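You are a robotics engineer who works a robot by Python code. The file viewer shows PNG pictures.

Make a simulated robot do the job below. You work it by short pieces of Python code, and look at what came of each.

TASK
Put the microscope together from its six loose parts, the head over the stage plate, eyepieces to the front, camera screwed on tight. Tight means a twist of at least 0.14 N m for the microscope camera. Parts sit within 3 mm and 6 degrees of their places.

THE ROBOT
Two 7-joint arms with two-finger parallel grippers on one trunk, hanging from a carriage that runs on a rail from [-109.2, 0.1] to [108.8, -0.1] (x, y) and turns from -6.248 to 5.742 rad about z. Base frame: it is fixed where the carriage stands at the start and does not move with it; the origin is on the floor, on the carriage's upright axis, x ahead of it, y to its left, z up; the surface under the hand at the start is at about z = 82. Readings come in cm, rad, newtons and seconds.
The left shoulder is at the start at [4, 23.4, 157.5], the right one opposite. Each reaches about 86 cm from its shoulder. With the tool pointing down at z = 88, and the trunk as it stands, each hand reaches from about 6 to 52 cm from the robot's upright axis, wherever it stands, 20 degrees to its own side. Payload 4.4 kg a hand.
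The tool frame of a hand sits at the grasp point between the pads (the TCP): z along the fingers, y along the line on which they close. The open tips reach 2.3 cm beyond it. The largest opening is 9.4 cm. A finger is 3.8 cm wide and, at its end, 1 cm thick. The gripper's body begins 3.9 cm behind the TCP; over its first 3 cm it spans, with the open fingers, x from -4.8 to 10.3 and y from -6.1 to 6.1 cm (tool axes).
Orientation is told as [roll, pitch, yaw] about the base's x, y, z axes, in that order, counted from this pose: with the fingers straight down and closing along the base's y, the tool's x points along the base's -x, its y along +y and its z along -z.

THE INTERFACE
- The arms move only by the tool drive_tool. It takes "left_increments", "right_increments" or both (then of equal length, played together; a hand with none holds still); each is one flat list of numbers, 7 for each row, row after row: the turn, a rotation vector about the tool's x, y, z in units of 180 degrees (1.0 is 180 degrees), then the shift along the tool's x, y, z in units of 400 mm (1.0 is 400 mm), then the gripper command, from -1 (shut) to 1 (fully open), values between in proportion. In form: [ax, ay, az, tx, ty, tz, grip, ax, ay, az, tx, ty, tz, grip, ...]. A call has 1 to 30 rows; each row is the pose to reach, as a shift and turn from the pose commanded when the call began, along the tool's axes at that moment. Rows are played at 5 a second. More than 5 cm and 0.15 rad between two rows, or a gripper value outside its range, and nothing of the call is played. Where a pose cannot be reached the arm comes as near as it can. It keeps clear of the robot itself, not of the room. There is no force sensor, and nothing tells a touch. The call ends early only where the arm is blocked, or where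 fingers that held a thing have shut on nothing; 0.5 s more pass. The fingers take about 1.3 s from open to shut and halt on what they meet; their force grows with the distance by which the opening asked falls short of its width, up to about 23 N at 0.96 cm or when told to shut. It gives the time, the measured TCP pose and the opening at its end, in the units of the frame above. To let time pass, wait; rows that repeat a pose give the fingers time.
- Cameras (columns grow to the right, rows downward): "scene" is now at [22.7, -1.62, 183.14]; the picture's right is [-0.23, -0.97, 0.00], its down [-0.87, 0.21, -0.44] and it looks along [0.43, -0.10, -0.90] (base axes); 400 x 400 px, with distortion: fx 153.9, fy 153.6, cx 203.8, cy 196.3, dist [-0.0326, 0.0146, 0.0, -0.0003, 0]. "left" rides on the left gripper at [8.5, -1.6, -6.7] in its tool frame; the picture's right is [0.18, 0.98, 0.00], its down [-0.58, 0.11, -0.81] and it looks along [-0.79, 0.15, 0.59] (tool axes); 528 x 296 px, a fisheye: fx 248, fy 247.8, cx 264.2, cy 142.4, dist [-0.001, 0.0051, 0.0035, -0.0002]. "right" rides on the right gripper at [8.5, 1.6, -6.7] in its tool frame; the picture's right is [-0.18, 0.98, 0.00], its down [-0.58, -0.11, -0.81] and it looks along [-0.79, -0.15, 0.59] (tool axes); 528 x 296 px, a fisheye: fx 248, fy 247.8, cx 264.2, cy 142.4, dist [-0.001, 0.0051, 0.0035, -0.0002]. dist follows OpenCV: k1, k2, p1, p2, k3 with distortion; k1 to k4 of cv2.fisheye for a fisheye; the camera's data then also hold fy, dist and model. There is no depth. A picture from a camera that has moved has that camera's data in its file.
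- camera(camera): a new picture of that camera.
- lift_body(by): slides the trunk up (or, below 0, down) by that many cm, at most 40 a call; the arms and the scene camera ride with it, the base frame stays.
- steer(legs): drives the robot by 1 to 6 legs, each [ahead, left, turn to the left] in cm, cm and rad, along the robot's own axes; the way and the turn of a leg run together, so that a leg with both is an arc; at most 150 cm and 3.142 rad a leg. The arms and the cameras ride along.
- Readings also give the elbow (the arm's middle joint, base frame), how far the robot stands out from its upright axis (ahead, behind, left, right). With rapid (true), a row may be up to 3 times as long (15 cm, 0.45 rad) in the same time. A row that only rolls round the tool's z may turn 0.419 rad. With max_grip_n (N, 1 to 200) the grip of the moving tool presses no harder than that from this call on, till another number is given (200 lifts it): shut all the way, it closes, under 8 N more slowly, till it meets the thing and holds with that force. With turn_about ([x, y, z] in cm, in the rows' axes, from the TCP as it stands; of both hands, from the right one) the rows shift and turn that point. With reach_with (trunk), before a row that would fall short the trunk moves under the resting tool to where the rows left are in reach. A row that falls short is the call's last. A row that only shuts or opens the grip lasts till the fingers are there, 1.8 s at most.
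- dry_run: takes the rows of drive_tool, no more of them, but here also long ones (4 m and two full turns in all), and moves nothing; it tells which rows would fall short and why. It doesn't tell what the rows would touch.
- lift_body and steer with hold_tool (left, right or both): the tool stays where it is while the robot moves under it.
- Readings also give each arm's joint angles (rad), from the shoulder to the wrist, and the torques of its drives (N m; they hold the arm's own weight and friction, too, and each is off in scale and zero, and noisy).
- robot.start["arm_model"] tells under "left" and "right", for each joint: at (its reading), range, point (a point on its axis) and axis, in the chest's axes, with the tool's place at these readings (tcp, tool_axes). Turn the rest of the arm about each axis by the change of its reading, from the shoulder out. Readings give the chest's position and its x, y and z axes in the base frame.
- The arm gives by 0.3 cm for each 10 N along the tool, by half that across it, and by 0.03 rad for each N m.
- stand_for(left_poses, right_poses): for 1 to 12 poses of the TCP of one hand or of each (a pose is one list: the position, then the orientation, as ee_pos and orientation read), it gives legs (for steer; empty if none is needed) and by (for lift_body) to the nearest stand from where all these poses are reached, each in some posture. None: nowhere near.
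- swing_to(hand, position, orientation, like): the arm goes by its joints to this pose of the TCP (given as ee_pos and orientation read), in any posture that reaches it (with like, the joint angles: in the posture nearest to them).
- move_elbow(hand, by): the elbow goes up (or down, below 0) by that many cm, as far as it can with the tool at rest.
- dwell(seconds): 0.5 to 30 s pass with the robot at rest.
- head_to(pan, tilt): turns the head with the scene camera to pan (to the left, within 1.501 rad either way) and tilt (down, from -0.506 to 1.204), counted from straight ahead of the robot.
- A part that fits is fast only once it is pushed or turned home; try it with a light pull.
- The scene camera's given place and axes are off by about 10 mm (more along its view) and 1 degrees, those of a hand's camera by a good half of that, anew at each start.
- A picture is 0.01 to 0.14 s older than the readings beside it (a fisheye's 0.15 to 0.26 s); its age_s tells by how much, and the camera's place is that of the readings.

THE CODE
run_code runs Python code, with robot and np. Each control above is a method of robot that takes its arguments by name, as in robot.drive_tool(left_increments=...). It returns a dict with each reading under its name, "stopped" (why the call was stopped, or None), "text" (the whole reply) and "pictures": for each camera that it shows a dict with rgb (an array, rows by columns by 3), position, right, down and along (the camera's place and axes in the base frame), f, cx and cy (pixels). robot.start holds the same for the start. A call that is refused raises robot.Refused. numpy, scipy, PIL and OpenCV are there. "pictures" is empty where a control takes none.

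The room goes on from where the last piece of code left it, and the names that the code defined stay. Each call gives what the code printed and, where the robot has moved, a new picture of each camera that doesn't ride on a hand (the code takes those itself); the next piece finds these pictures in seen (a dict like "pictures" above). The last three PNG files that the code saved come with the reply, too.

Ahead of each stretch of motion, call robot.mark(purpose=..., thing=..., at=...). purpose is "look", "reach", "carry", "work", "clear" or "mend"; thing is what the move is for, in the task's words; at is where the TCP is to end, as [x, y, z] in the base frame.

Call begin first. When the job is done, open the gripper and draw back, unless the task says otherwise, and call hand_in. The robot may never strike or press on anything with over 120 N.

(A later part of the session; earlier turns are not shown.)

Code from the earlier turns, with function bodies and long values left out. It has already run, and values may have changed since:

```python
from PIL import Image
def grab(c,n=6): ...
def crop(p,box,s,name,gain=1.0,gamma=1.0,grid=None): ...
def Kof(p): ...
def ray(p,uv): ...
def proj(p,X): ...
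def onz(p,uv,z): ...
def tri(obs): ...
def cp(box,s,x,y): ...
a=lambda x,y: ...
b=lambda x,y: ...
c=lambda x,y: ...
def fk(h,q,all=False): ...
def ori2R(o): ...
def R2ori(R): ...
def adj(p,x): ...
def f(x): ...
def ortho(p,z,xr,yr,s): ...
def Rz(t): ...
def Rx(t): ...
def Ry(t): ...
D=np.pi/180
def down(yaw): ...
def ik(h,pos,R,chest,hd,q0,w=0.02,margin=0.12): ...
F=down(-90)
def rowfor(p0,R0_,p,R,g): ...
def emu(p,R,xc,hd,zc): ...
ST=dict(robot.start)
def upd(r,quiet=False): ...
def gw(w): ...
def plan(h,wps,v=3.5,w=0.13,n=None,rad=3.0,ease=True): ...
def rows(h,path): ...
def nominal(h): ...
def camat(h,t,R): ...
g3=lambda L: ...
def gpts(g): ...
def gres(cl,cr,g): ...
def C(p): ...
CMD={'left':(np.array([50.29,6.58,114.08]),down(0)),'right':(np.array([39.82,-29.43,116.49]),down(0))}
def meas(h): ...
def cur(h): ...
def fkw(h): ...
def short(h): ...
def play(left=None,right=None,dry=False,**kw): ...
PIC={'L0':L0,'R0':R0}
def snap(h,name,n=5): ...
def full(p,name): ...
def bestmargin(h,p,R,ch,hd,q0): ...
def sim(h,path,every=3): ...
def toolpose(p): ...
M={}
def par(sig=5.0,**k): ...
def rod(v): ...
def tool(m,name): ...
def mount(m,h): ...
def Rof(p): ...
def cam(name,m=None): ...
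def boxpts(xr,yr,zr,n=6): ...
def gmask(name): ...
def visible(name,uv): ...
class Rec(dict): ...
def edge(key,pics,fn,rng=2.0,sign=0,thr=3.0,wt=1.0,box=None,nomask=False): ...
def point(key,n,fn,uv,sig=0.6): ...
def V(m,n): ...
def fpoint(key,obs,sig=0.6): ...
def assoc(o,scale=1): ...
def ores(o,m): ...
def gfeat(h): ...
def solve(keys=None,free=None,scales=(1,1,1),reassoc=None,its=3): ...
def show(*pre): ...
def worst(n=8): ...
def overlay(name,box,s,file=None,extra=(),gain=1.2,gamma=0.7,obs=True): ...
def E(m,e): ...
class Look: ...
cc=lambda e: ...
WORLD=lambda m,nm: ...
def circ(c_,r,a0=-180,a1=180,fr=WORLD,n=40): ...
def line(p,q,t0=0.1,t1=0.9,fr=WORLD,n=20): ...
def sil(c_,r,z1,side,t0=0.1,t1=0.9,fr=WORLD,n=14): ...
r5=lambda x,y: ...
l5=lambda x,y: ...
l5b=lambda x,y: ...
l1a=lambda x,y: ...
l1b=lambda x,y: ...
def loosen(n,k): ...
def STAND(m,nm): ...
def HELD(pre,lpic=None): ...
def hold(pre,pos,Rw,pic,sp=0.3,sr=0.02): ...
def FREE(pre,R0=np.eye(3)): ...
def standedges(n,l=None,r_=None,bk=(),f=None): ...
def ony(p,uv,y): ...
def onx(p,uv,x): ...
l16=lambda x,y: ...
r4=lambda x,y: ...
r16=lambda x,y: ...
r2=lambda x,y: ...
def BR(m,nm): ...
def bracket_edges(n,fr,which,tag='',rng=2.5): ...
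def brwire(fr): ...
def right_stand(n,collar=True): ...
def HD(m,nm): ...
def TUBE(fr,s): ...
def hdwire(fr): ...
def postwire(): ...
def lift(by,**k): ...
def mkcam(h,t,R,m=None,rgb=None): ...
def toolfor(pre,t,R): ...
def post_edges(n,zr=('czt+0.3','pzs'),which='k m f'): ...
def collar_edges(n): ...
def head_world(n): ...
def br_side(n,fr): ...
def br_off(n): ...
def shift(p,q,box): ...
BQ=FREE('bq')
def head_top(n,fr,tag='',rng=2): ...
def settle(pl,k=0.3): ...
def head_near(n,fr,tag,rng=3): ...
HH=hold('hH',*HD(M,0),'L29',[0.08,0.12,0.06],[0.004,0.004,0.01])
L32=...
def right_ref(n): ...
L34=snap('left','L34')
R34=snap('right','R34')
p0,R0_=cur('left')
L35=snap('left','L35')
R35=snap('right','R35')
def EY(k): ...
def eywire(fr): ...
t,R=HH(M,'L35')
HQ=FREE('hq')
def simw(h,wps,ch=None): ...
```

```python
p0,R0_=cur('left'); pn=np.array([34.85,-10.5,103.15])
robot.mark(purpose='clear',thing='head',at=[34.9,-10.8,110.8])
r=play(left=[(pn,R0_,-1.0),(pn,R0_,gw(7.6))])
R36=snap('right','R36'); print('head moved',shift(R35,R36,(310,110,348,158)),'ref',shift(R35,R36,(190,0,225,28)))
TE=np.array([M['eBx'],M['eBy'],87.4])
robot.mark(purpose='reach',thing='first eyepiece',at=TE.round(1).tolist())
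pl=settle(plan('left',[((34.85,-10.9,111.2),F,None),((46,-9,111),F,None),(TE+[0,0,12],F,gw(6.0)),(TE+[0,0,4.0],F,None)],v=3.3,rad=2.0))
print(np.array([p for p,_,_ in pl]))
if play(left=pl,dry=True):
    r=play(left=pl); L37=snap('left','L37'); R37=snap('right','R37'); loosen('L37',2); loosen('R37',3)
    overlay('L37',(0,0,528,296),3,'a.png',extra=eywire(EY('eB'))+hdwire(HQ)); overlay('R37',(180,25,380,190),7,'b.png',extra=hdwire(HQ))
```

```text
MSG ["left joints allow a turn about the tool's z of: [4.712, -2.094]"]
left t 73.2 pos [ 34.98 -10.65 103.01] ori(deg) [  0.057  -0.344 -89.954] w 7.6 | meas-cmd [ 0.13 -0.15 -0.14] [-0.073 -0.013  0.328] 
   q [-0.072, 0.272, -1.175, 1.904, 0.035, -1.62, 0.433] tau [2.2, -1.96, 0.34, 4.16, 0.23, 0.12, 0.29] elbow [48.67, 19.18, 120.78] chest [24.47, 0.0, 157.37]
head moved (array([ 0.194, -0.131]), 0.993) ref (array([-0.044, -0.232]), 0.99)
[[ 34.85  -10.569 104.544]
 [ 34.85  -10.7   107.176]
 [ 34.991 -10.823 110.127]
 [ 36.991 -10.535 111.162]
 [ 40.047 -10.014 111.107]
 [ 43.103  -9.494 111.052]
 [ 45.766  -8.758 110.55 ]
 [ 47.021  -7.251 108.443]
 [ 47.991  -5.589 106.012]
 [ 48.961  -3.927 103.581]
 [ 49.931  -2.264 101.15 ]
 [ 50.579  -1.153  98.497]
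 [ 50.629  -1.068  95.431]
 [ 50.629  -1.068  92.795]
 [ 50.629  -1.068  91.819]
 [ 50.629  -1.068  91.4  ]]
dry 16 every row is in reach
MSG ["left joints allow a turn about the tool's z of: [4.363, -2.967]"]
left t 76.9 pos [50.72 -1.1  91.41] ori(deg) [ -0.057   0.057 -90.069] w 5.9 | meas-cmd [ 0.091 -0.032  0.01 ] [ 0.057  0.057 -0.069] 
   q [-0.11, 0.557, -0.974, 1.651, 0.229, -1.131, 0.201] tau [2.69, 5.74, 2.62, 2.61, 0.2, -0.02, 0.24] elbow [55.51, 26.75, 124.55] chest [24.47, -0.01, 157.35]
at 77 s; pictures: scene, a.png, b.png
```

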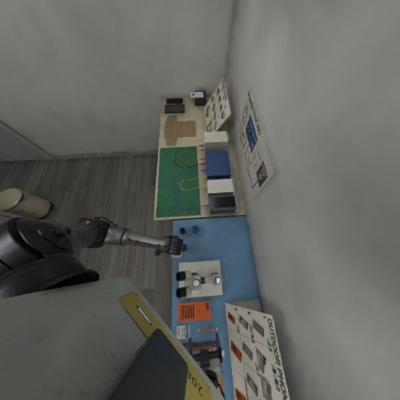

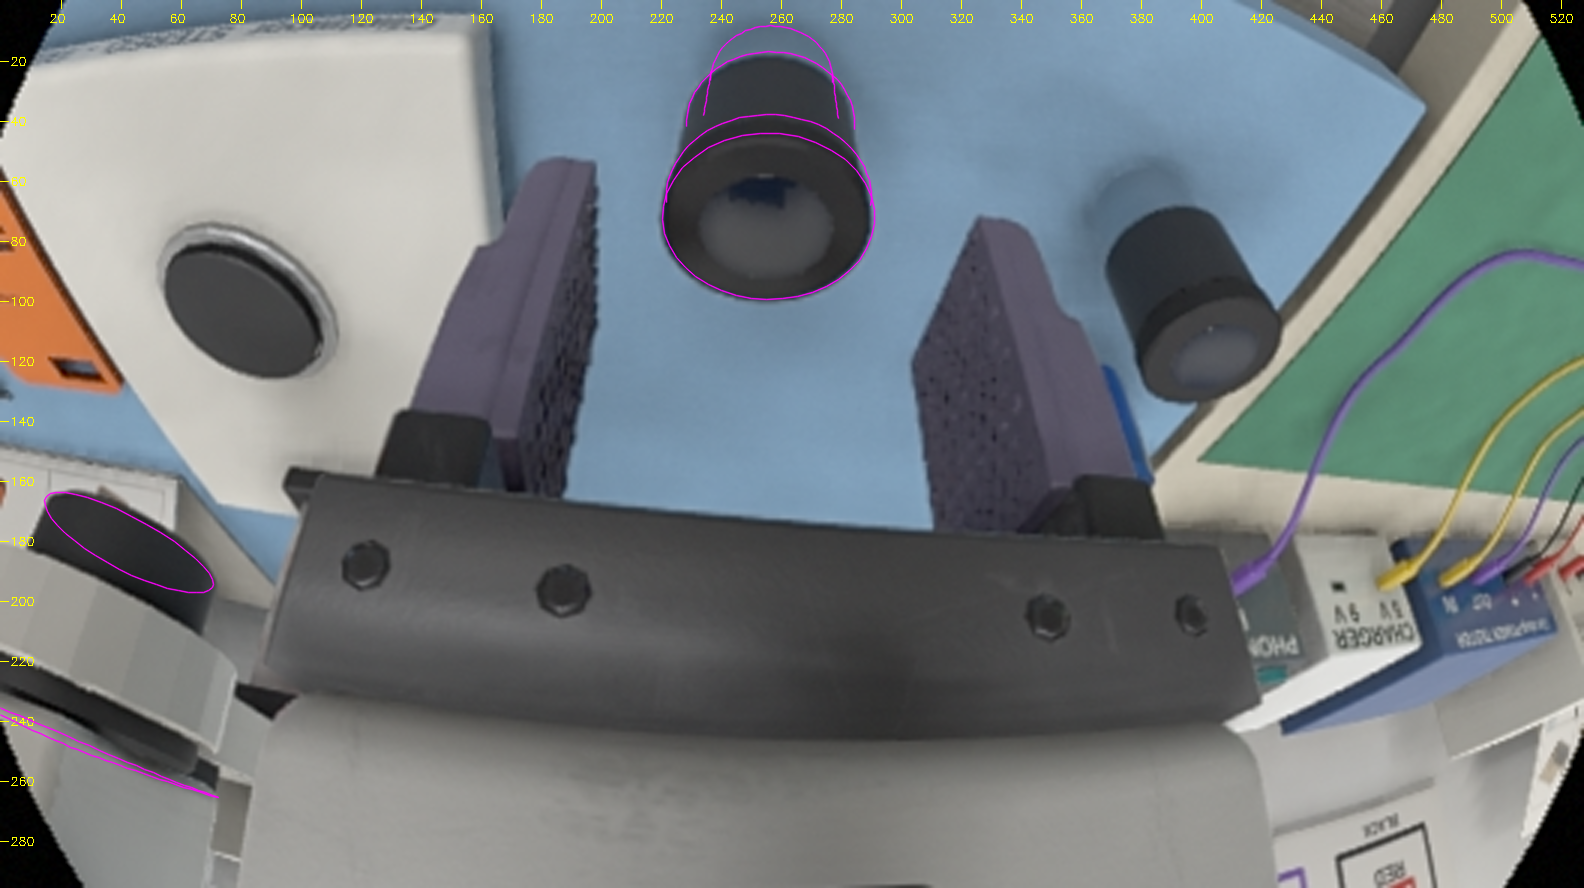

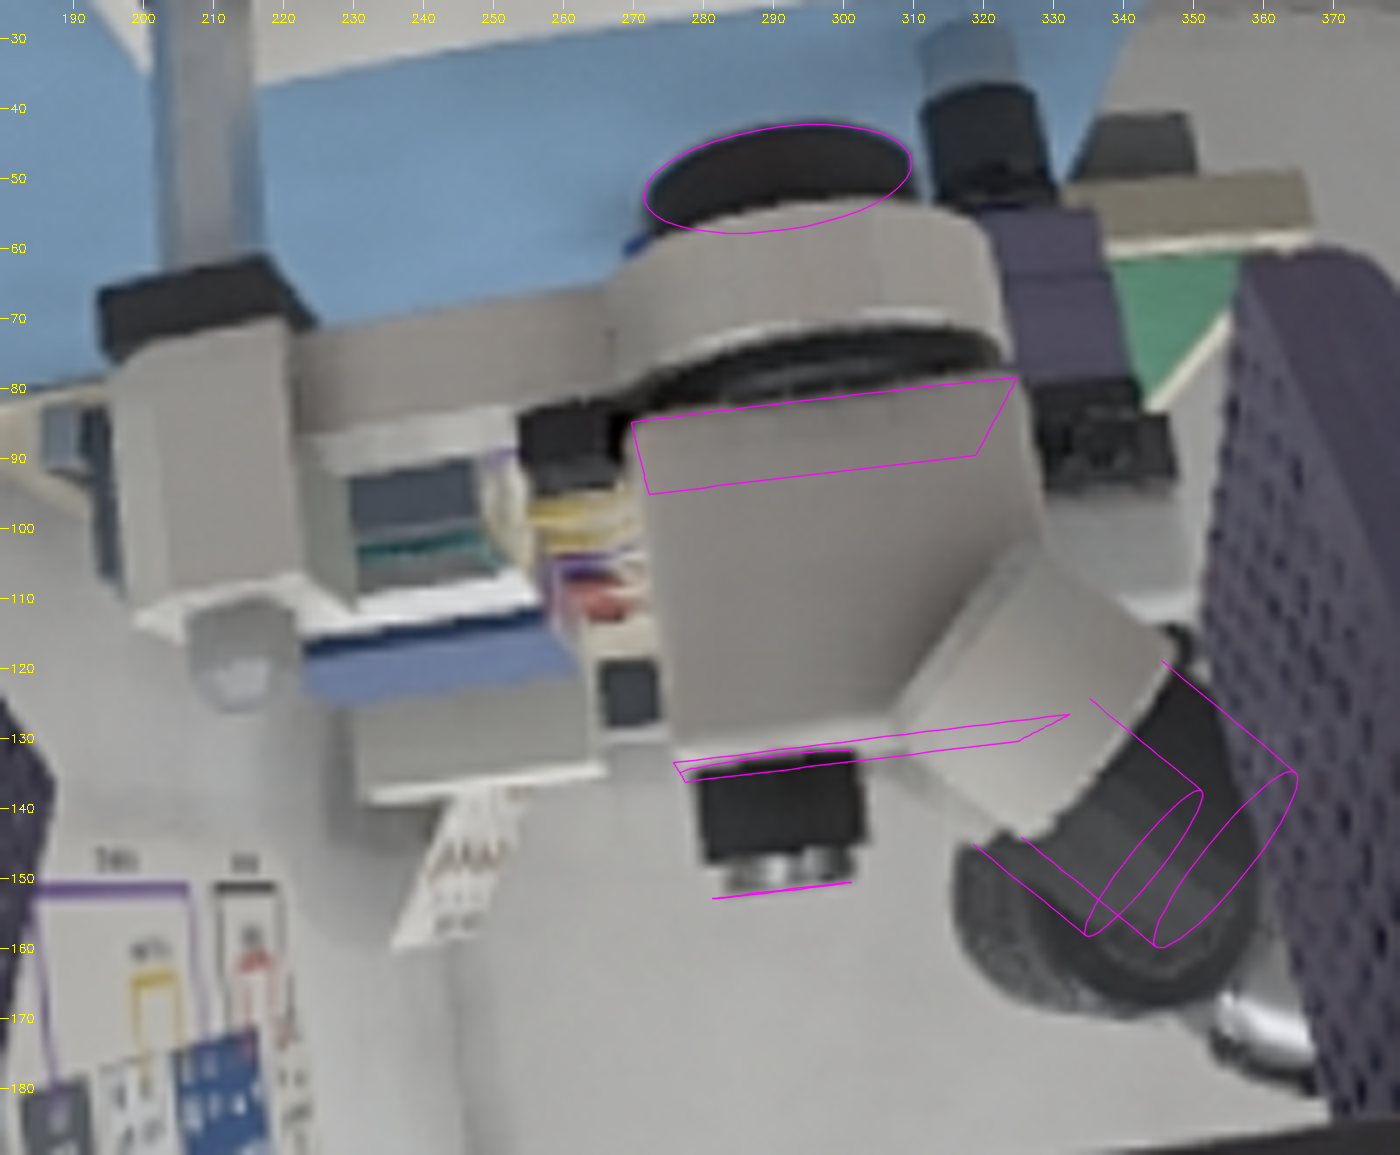

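```python
loosen('R36',3)
def eye_edges(n,fr,tag,rng=2.5,barrel=False):
    edge(tag+'_top',n,circ('0,0,eAz-zt','eAr',110,250,fr),rng,thr=6); edge(tag+'_sh',n,circ('0,0,ebl','eor',-65,65,fr),rng,thr=6)
    if barrel:
        edge(tag+'_bot',n,circ('0,0,0','ebr',-70,70,fr),2,thr=6,wt=0.5)
eye_edges('L37',EY('eB'),'eB'); eye_edges('L37',EY('eA'),'eA')
for s in(-1,1): edge(f'eB_s{s}','L37',sil('0,0,2.6','eor','4.4',s,fr=EY('eB')),2,thr=10)
standedges('L37',(0.03,0.25),(0.75,0.97)); edge('pq','L37',circ('0,0,0','plr',100,260,FREE('pq')),2.5,thr=10)
point('P1','L37',lambda m,o,nm:V(m,'P1')[None],cp((0,0),3,1197,461),1.2)
edge('hq_s1','L37',sil('0,0,0.2','hr','1.8',-1,fr=HQ),2.5,thr=10); edge('hq_s2','L37',sil('0,0,0.2','hr','1.3',1,fr=HQ),2.5,thr=10)
edge('hq_bot','L37 R37 R36',circ('0,0,0','hr',-70,70,HQ),2.5,thr=10)
edge('bq_s','L37',sil('0,0,0','ro','rh',-1,fr=BQ),2,thr=6); edge('bq_b','L37',circ('0,0,0','ro',-70,20,BQ),2,thr=10)
for n in('R36','R37'): right_ref(n)
def port_side(n,fr=HQ):
    for s in(-1,1): edge(f'hq_p{s}',n,sil('0,py,11.5','pr','13.0',s,fr=fr),2.5,thr=10)
port_side('R37')
edge('hq_tl1','R36',sil('0,0,-0.1','tro','-2.6',1,fr=TUBE(HQ,-1)),2,thr=10);edge('hq_tl2','R36',sil('0,0,-0.1','tro','-2.6',-1,fr=TUBE(HQ,-1)),2,thr=10)
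solve(scales=(1.3,1),reassoc=lambda k:k[1] in('L37','R37','R36'),its=2); show('hq','eB','eA','bq'); worst(5)
off=tool(M,'L37')[0]-cur('left')[0]; print(off)
TE=np.array([M['eBx'],M['eBy'],87.4])-0.8*off
r=play(left=plan('left',[(TE,F,None)],n=4)+[(TE,F,-1.0)])
L38=snap('left','L38'); loosen('L38',2)
overlay('L38',(150,0,450,190),5,'a.png',extra=eywire(EY('eB'))); overlay('R36',(260,25,380,190),7,'b.png'); overlay('L37',(0,60,130,290),5,'c.png')
```

```text
cost 892.8 params 356
eAx=61.773±0.034  eAy=-2.464±0.035  eAz=87.903±0.045  eAr=1.926±0.013  eBx=50.610±0.028  eBy=-1.065±0.032  bqx=34.971±0.037  bqy=-8.603±0.033  bqz=94.823±0.040  bqa=-0.014±0.002  bqb=-0.010±0.004  bqc=-0.007±0.003  hqx=34.898±0.053  hqy=-8.590±0.049  hqz=92.666±0.041  hqa=-0.015±0.005  hqb=0.007±0.010  hqc=0.000±0.036
[(12.4, ('br_ro_far1', 'L21'), 12), (12.0, ('brq_ri', 'R27'), 38), (11.9, ('brq_ro_near', 'R32'), 23), (11.8, ('hq_bot', 'L37'), 38), (10.9, ('brh_ro_far1', 'L19'), 12)]
[0.105 0.091 0.12 ]
MSG ["left joints allow a turn about the tool's z of: [4.363, -2.967]"]
left t 78.9 pos [50.65 -1.2  87.31] ori(deg) [ -0.057   0.057 -90.069] w 3.82 | meas-cmd [ 0.124 -0.062  0.006] [ 0.057  0.057 -0.069] 
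   q [-0.077, 0.497, -1.005, 1.471, 0.227, -1.014, 0.188] tau [2.37, 4.63, 2.85, 2.44, 0.16, 0.03, 0.33] elbow [54.88, 24.26, 123.34] chest [24.47, 0.0, 157.37]
at 79 s; pictures: scene, a.png, b.png, c.png
```

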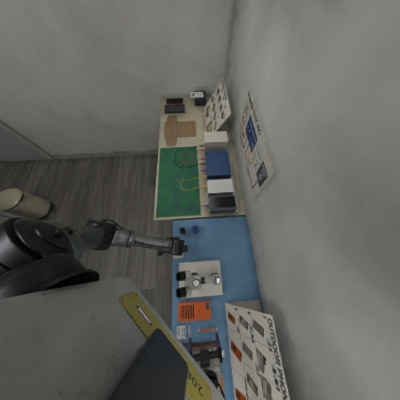

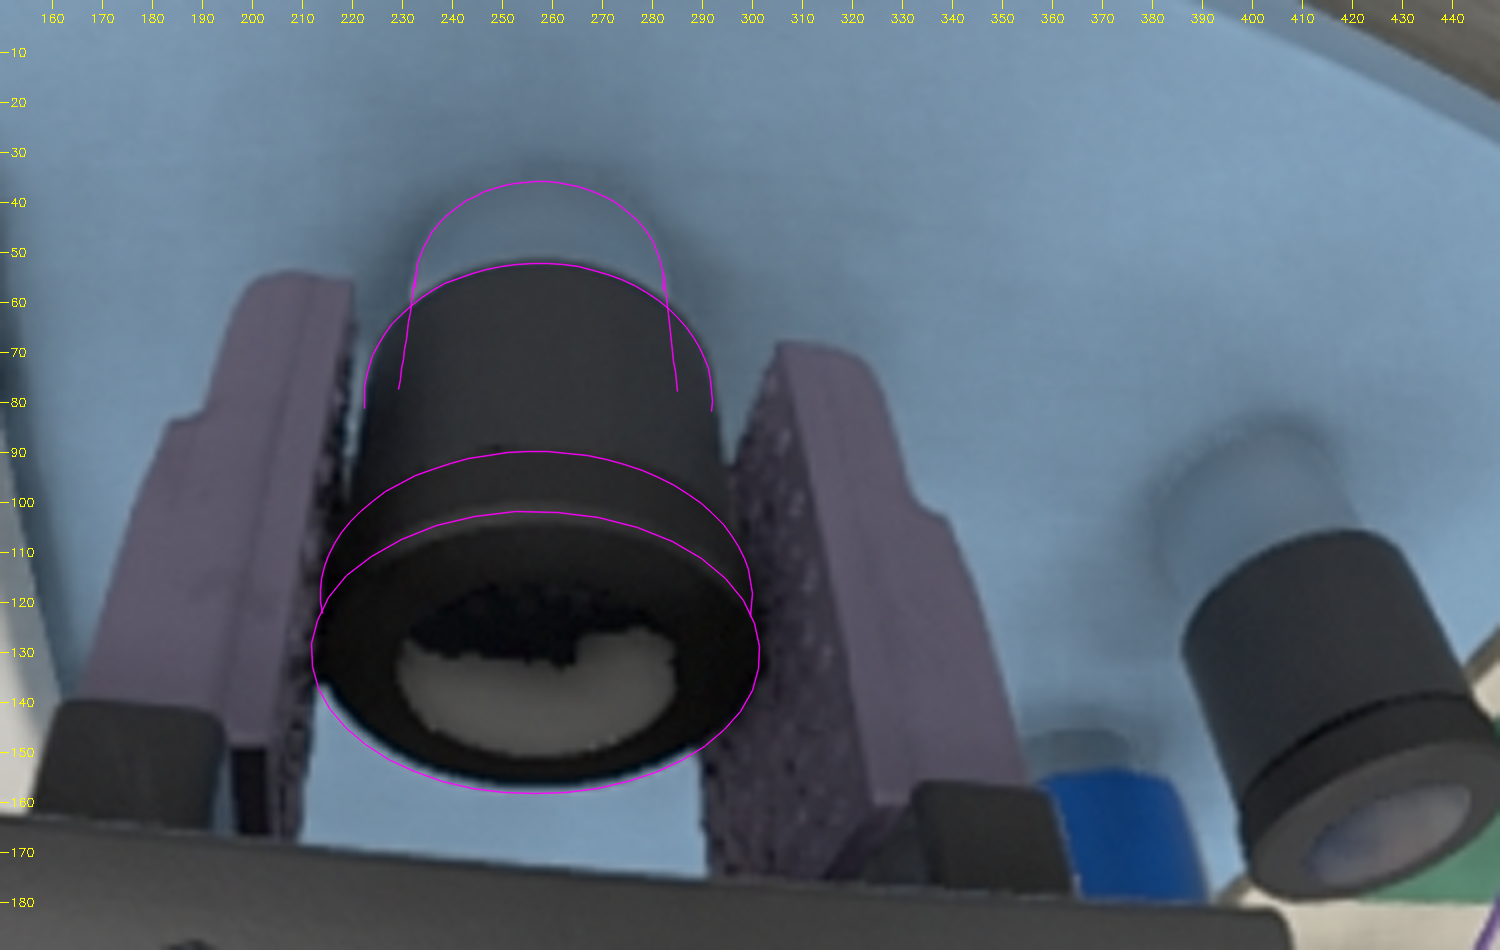

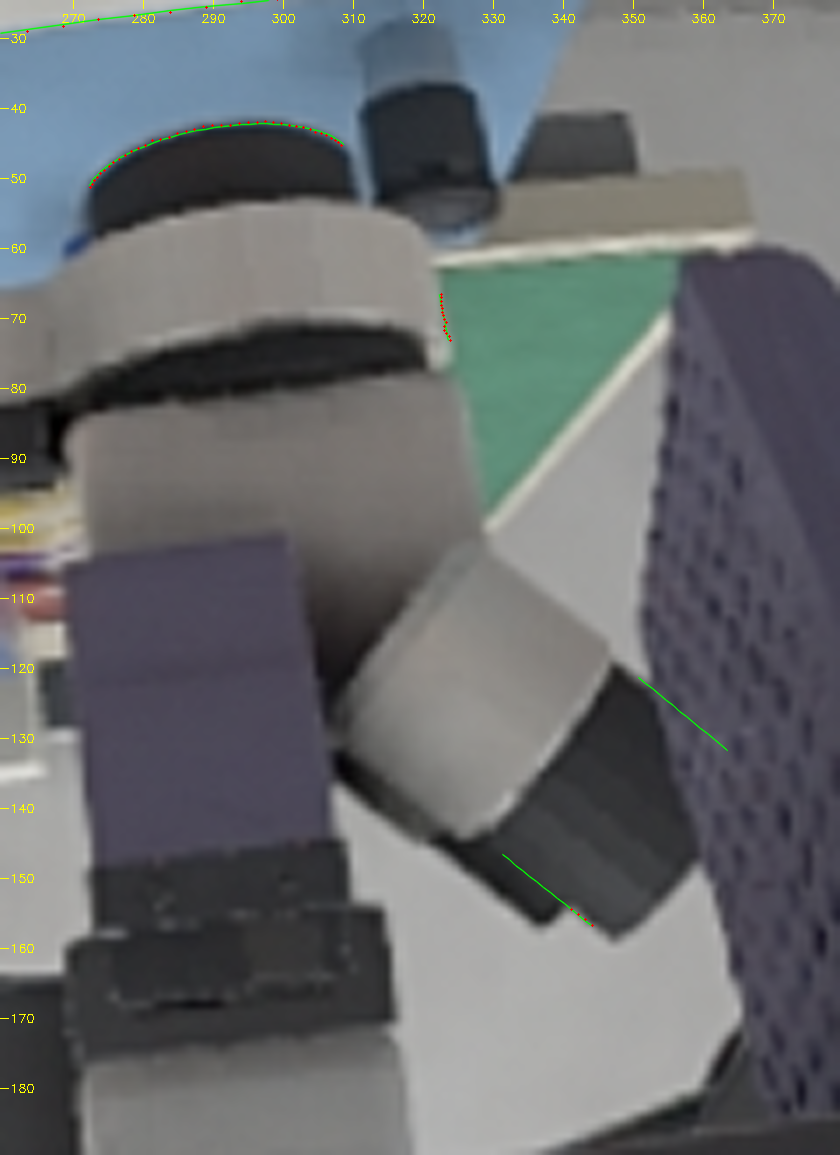

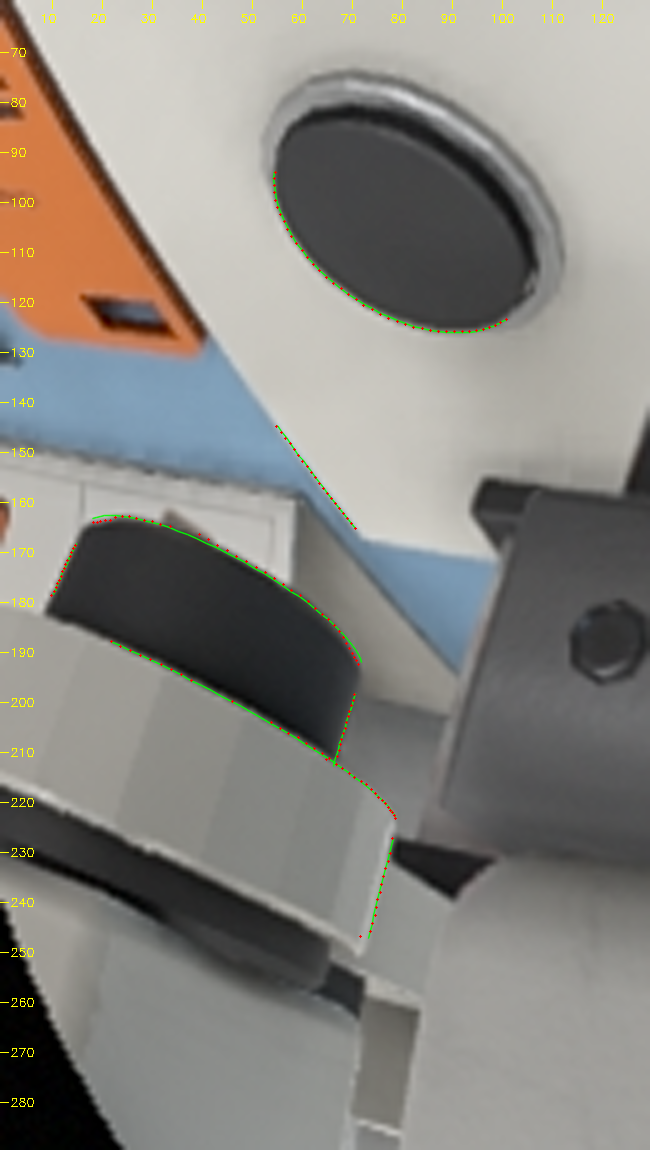

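```python
eye_edges('L38',EY('eA'),'eA'); standedges('L38',(0.03,0.25),(0.8,0.97)); edge('pq','L38',circ('0,0,0','plr',100,260,FREE('pq')),2.5,thr=10); eye_edges('L38',EY('eB'),'eB')
solve(scales=(1.2,1),reassoc=lambda k:k[1] in('L38',),its=2)
HE1=hold('hE',*EY('eB')(M,0),'L38',0.1,[0.015,0.006,0.001]); show('hE')
m_,Rm=TUBE(HQ,-1)(M,0); ax=Rm[:,2]; print(m_,ax)
Tg,Rg=toolfor('hE',m_+2.5*ax,Rm); print(Tg,R2ori(Rg)/D)
robot.mark(purpose='carry',thing='first eyepiece',at=(Tg-4.8*ax).round(1).tolist())
p0=cur('left')[0]
pl=settle(plan('left',[(p0+[0,0.3,5],F,None),((46,4,109),Rx(-38*D)@F,None),(Tg+2*ax,Rg,None),(Tg,Rg,None)],v=3.3,rad=4))
if play(left=pl,dry=True):
    r=play(left=pl); L39=snap('left','L39'); R39=snap('right','R39'); loosen('L39',2); loosen('R39',3)
    def tubewire(fr): return [circ('0,0,0',r_,fr=TUBE(fr,s)) for s in(-1,1) for r_ in('tro','tri_')]
    overlay('L39',(180,0,420,170),6,'a.png',extra=eywire(HE1)+tubewire(HQ)); overlay('R39',(260,70,440,210),7,'b.png',extra=eywire(HE1)+tubewire(HQ)); full(L39,'c.png')
```

```text
cost 917.8 params 362
hEx=0.048±0.000  hEy=0.001±0.000  hEz=5.282±0.000  hEa=0.000±0.000  hEb=0.000±0.000  hEc=0.000±0.000
[ 31.874  -2.625 106.715] [0.003 0.711 0.703]
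[ 31.897   2.87  112.226] [ -0.343 -45.23  -89.747]
dry 15 every row is in reach
MSG ["left joints allow a turn about the tool's z of: [4.538, -3.491]"]
left t 82.4 pos [ 31.96   2.82 112.36] ori(deg) [ -0.229 -45.436 -89.668] w 3.79 | meas-cmd [ 0.063 -0.05   0.134] [-0.205 -0.081  0.16 ] 
   q [-0.888, 0.588, -0.834, 2.257, -0.738, -0.553, 0.524] tau [-8.5, 2.55, -1.74, 4.14, -0.04, 0.63, 0.25] elbow [41.38, 43.3, 135.4] chest [24.53, -0.12, 157.49]
at 82 s; pictures: scene, a.png, b.png, c.png
```

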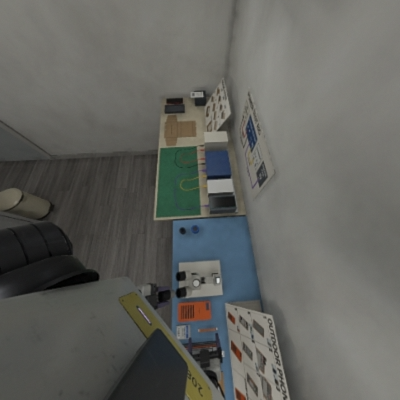

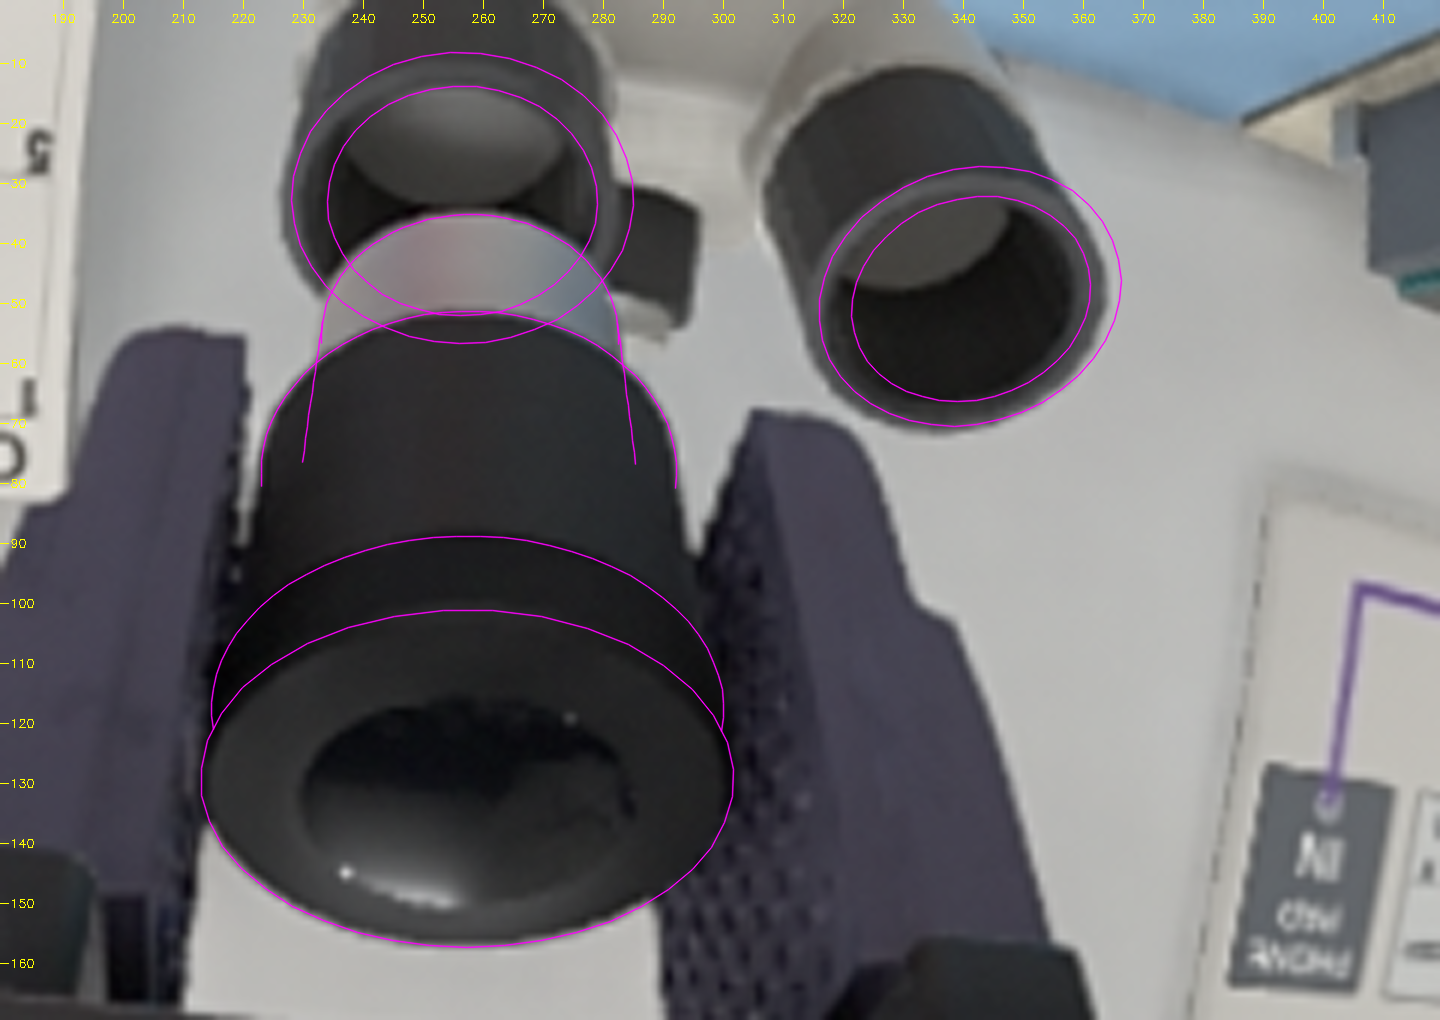

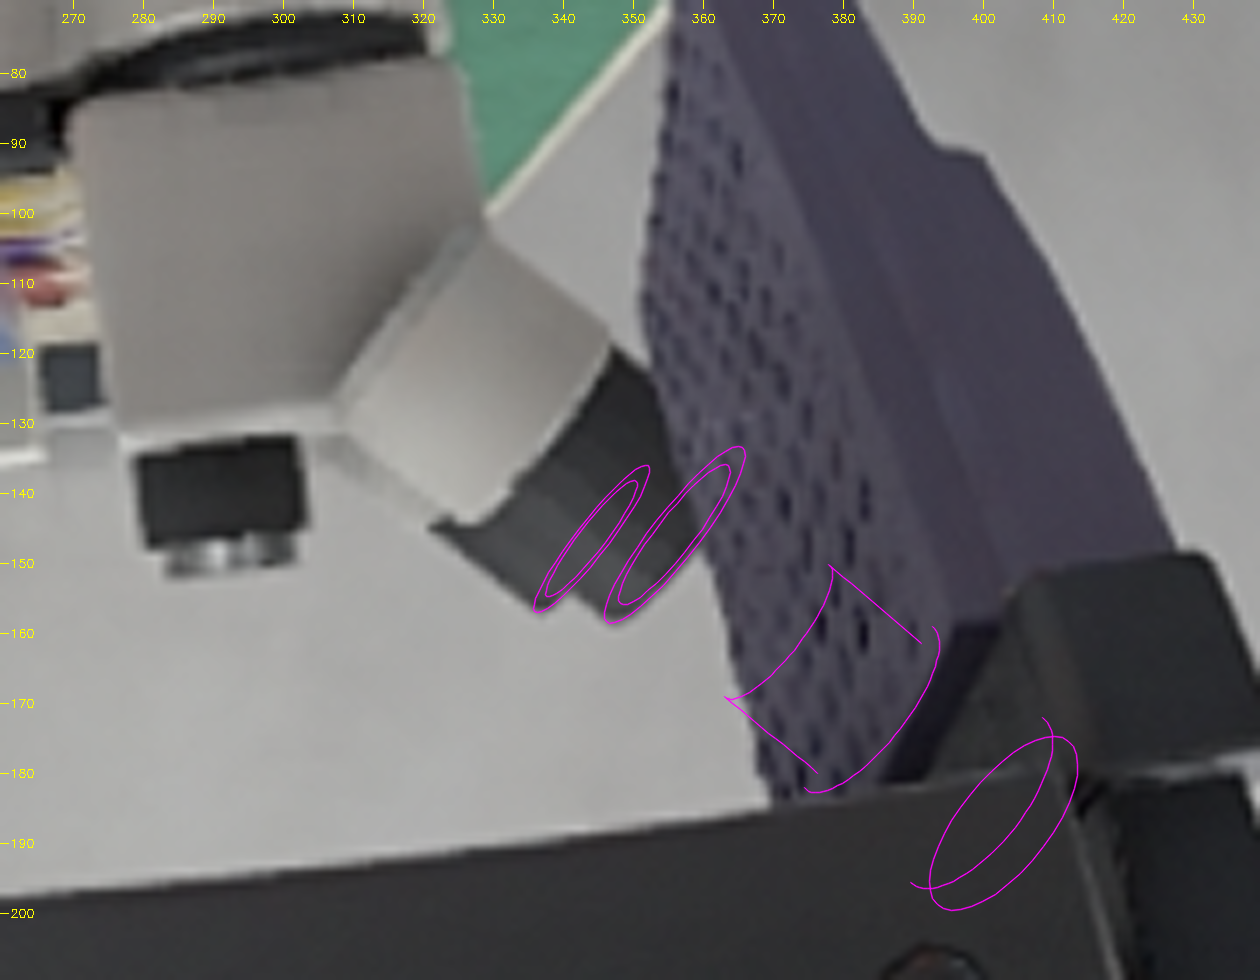

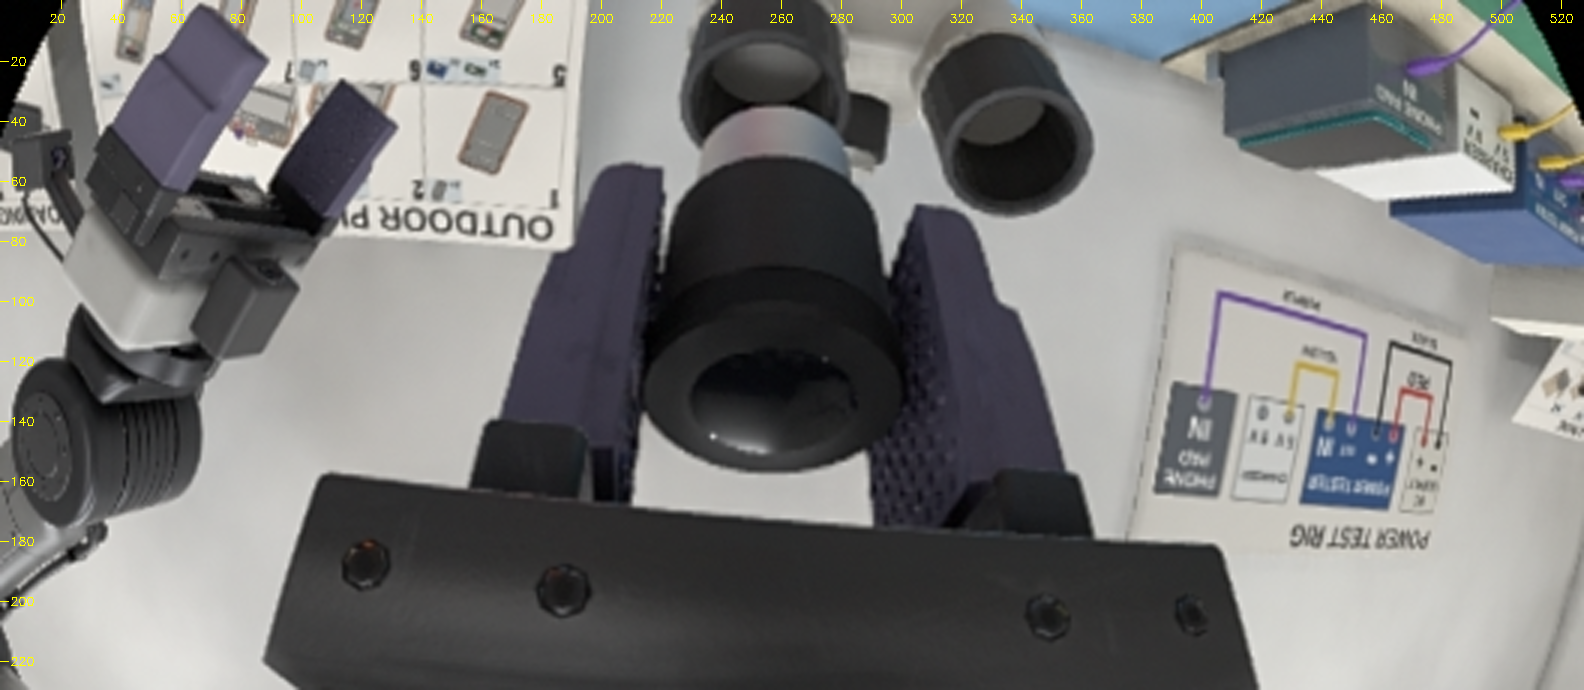

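```python
QL,QR=TUBE(HQ,-1),TUBE(HQ,1)
right_ref('R39'); port_side('R39'); edge('hq_bot','R39',circ('0,0,0','hr',-70,70,HQ),2.5,thr=10)
edge('hq_tr2','R39 R36',sil('0,0,-0.1','tro','-2.4',-1,fr=QR),2,thr=10); edge('hq_tlo','R39 R36',circ('0,0,0','tro',190,260,QL),2,thr=10)
edge('hq_tro','L39',circ('0,0,0','tro',85,275,QR),3,thr=15)
for s in(-1,1): edge(f'hq_trs{s}','L39',sil('0,0,0','tro','-2.6',s,fr=QR),3,thr=15)
edge('hq_trb','L39',circ('0,0,-tbd','tro',-70,70,QR),3,thr=15)
edge('hq_tls1','L39',sil('0,0,0','tro','-2.6',1,fr=QL),3,thr=15); edge('hq_tls2','L39',sil('0,0,-0.3','tro','-2.6',-1,fr=QL),3,thr=15)
edge('hq_tlo','L39',circ('0,0,0','tro',85,125,QL,12),3,thr=15)
edge('hq_p','L39',sil('0,py,11.5','pr','13.0',-1,fr=HQ),3,thr=10)
eye_edges('L39',HE1,'hE',barrel=True)
point('P5','L39',lambda m,o,nm:V(m,'P5')[None],cp((0,0),3,1367,95),3)
solve(scales=(1.3,1,0.8),reassoc=lambda k:k[1] in('L39','R39','R36'),its=2); show('hq','hE','tu','tr','eb','L39'); worst(5)
def eye_off(fr,n,Q):
    t,R=fr(M,n); m_,Rm=Q(M,0); loc=Rm.T@(t-m_); print('tip in tube frame',loc,'axis',Rm.T@R[:,2]/D,'tool-cmd',tool(M,n)[0]-PIC[n]['cmd'][0]); return t,R,m_,Rm
t,R,m_,Rm=eye_off(HE1,'L39',QL)
overlay('L39',(210,0,380,100),9,'a.png',extra=tubewire(HQ)[1::2])
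```

```text
cost 960.9 params 380
tr=1.287±0.009  tux=3.101±0.011  tuy=5.763±0.026  tuz=14.127±0.026  tua=0.773±0.006  tro=1.911±0.006  tri_=1.509±0.011  ebr=1.477±0.015  ebl=2.279±0.019  hqx=34.930±0.042  hqy=-8.559±0.039  hqz=92.660±0.038  hqa=-0.010±0.004  hqb=-0.001±0.005  hqc=0.000±0.005  hEx=0.062±0.037  hEy=-0.004±0.021  hEz=5.280±0.039  hEa=0.004±0.009  hEb=0.002±0.005  hEc=0.000±0.001  L39_0=0.000±0.003  L39_1=-0.001±0.002  L39_2=0.000±0.002  L39_3=0.056±0.061  L39_4=0.039±0.060  L39_5=-0.071±0.046
[(13.2, ('hq_bot', 'L37'), 38), (12.3, ('br_ro_far1', 'L21'), 12), (12.2, ('brq_ri', 'R27'), 38), (11.8, ('brq_ro_near', 'R32'), 23), (11.0, ('pq2', 'L10'), 40)]
tip in tube frame [0.256 0.005 2.576] axis [ 0.229  0.445 57.294] tool-cmd [0.173 0.011 0.074]
at 82 s; pictures: a.png
```

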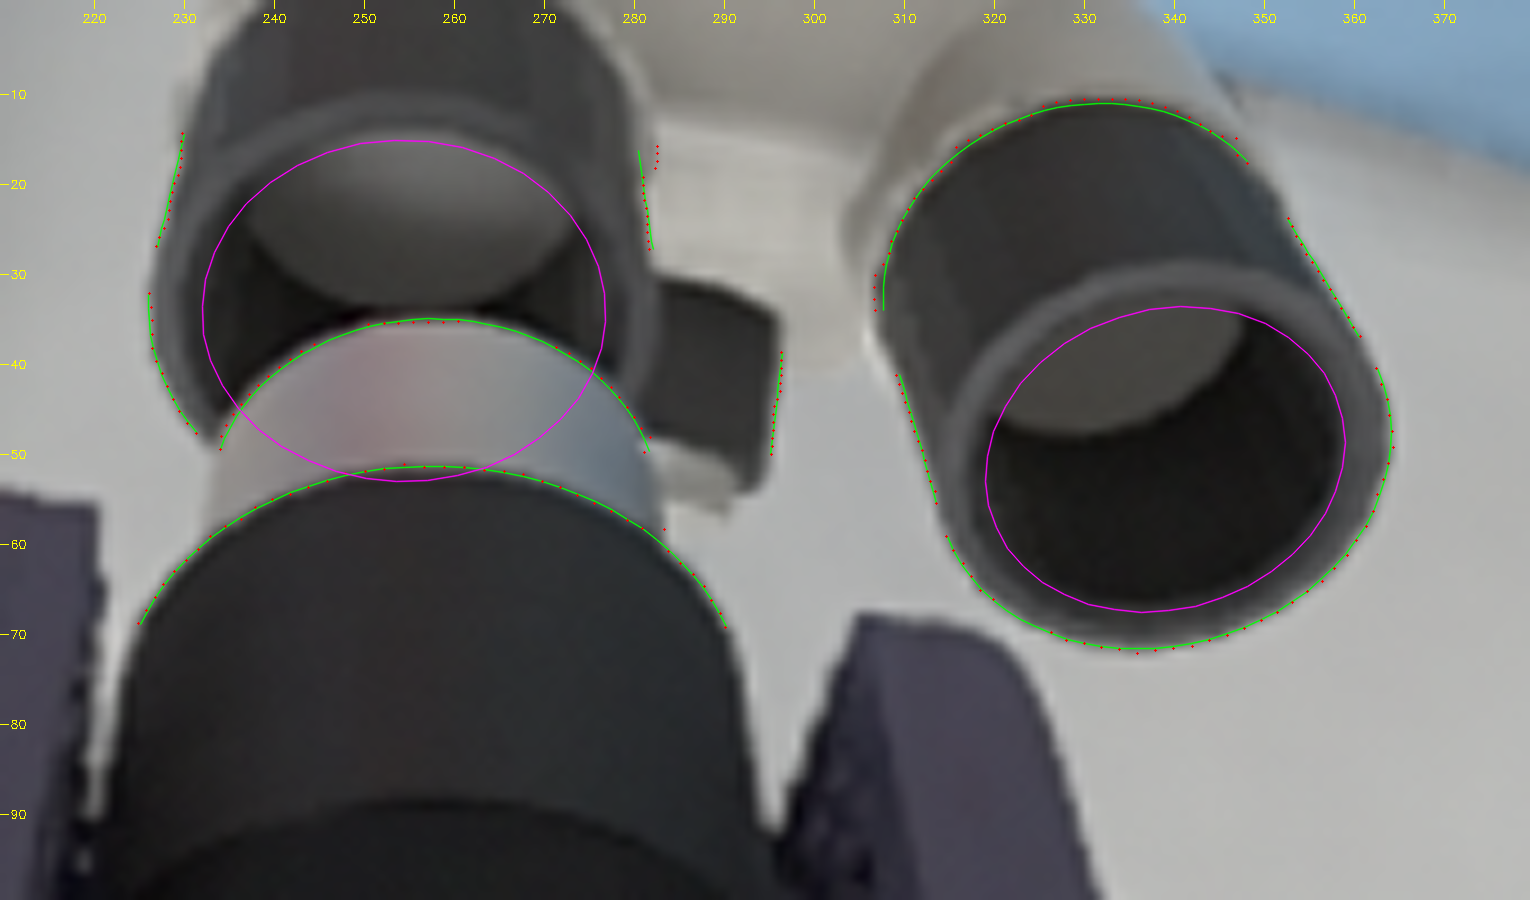

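```python
def eye_move(fr,n,Q,zs,gain=1.0):
    t,R,m_,Rm=eye_off(fr,n,Q); loc=Rm.T@(t-m_); p0,R0_=cur('left')
    lat=-Rm@[loc[0],loc[1],0]*gain
    return play(left=[(p0+lat*min(1,(i+1)/2 if len(zs)>3 and loc[2]>1 else 1)+Rm[:,2]*(z-loc[2]),R0_,-1.0) for i,z in enumerate(zs)])
r=eye_move(HE1,'L39',QL,[2.1,1.4,0.8,0.5,0.42])
L40=snap('left','L40'); R40=snap('right','R40'); loosen('L40',2); loosen('R40',3)
def tubeR_edges(n,rng=2.5):
    edge('hq_tro',n,circ('0,0,0','tro',165,275,QR),rng,thr=15)
    for s in(-1,1): edge(f'hq_trs{s}',n,sil('0,0,0','tro','-2.6',s,fr=QR),rng,thr=15)
    edge('hq_trb',n,circ('0,0,-tbd','tro',-70,70,QR),rng,thr=15)
    for s in(-1,1): edge(f'hq_tls{s}',n,sil('0,0,-0.8','tro','-2.6',s,fr=QL),rng,thr=15)
    edge('hq_tlb',n,circ('0,0,-tbd','tro',-70,70,QL),rng,thr=10)
tubeR_edges('L40'); eye_edges('L40',HE1,'hE',barrel=True)
right_ref('R40'); port_side('R40'); edge('hq_tr2','R40',sil('0,0,-0.1','tro','-2.4',-1,fr=QR),2,thr=10)
solve(scales=(1.2,1),reassoc=lambda k:k[1] in('L40','R40'),its=2); worst(4)
t,R,m_,Rm=eye_off(HE1,'L40',QL)
overlay('L40',(210,0,380,100),9,'a.png',extra=tubewire(HQ)[1::2]); overlay('R40',(320,120,390,190),12,'b.png',extra=eywire(HE1)+tubewire(HQ)[:2])
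```

```text
tip in tube frame [0.256 0.005 2.576] axis [ 0.229  0.445 57.294] tool-cmd [0.173 0.011 0.074]
MSG ["left joints allow a turn about the tool's z of: [4.712, -3.84]"]
left t 83.6 pos [ 31.66   1.49 110.76] ori(deg) [ -0.229 -45.436 -89.782] w 3.79 | meas-cmd [0.017 0.145 0.059] [-0.205 -0.081  0.045] 
   q [-0.834, 0.548, -0.852, 2.203, -0.71, -0.555, 0.508] tau [-7.79, 2.76, -1.82, 3.7, 0.06, 0.75, 0.28] elbow [40.91, 42.25, 133.54] chest [24.53, -0.12, 157.49]
cost 1009.9 params 392
[(13.0, ('hq_bot', 'L37'), 38), (12.3, ('br_ro_far1', 'L21'), 12), (12.2, ('brq_ri', 'R27'), 38), (11.8, ('brq_ro_near', 'R32'), 23)]
tip in tube frame [-0.026  0.084  0.465] axis [ 0.351  0.396 57.293] tool-cmd [0.142 0.098 0.054]
at 84 s; pictures: scene, a.png, b.png
```

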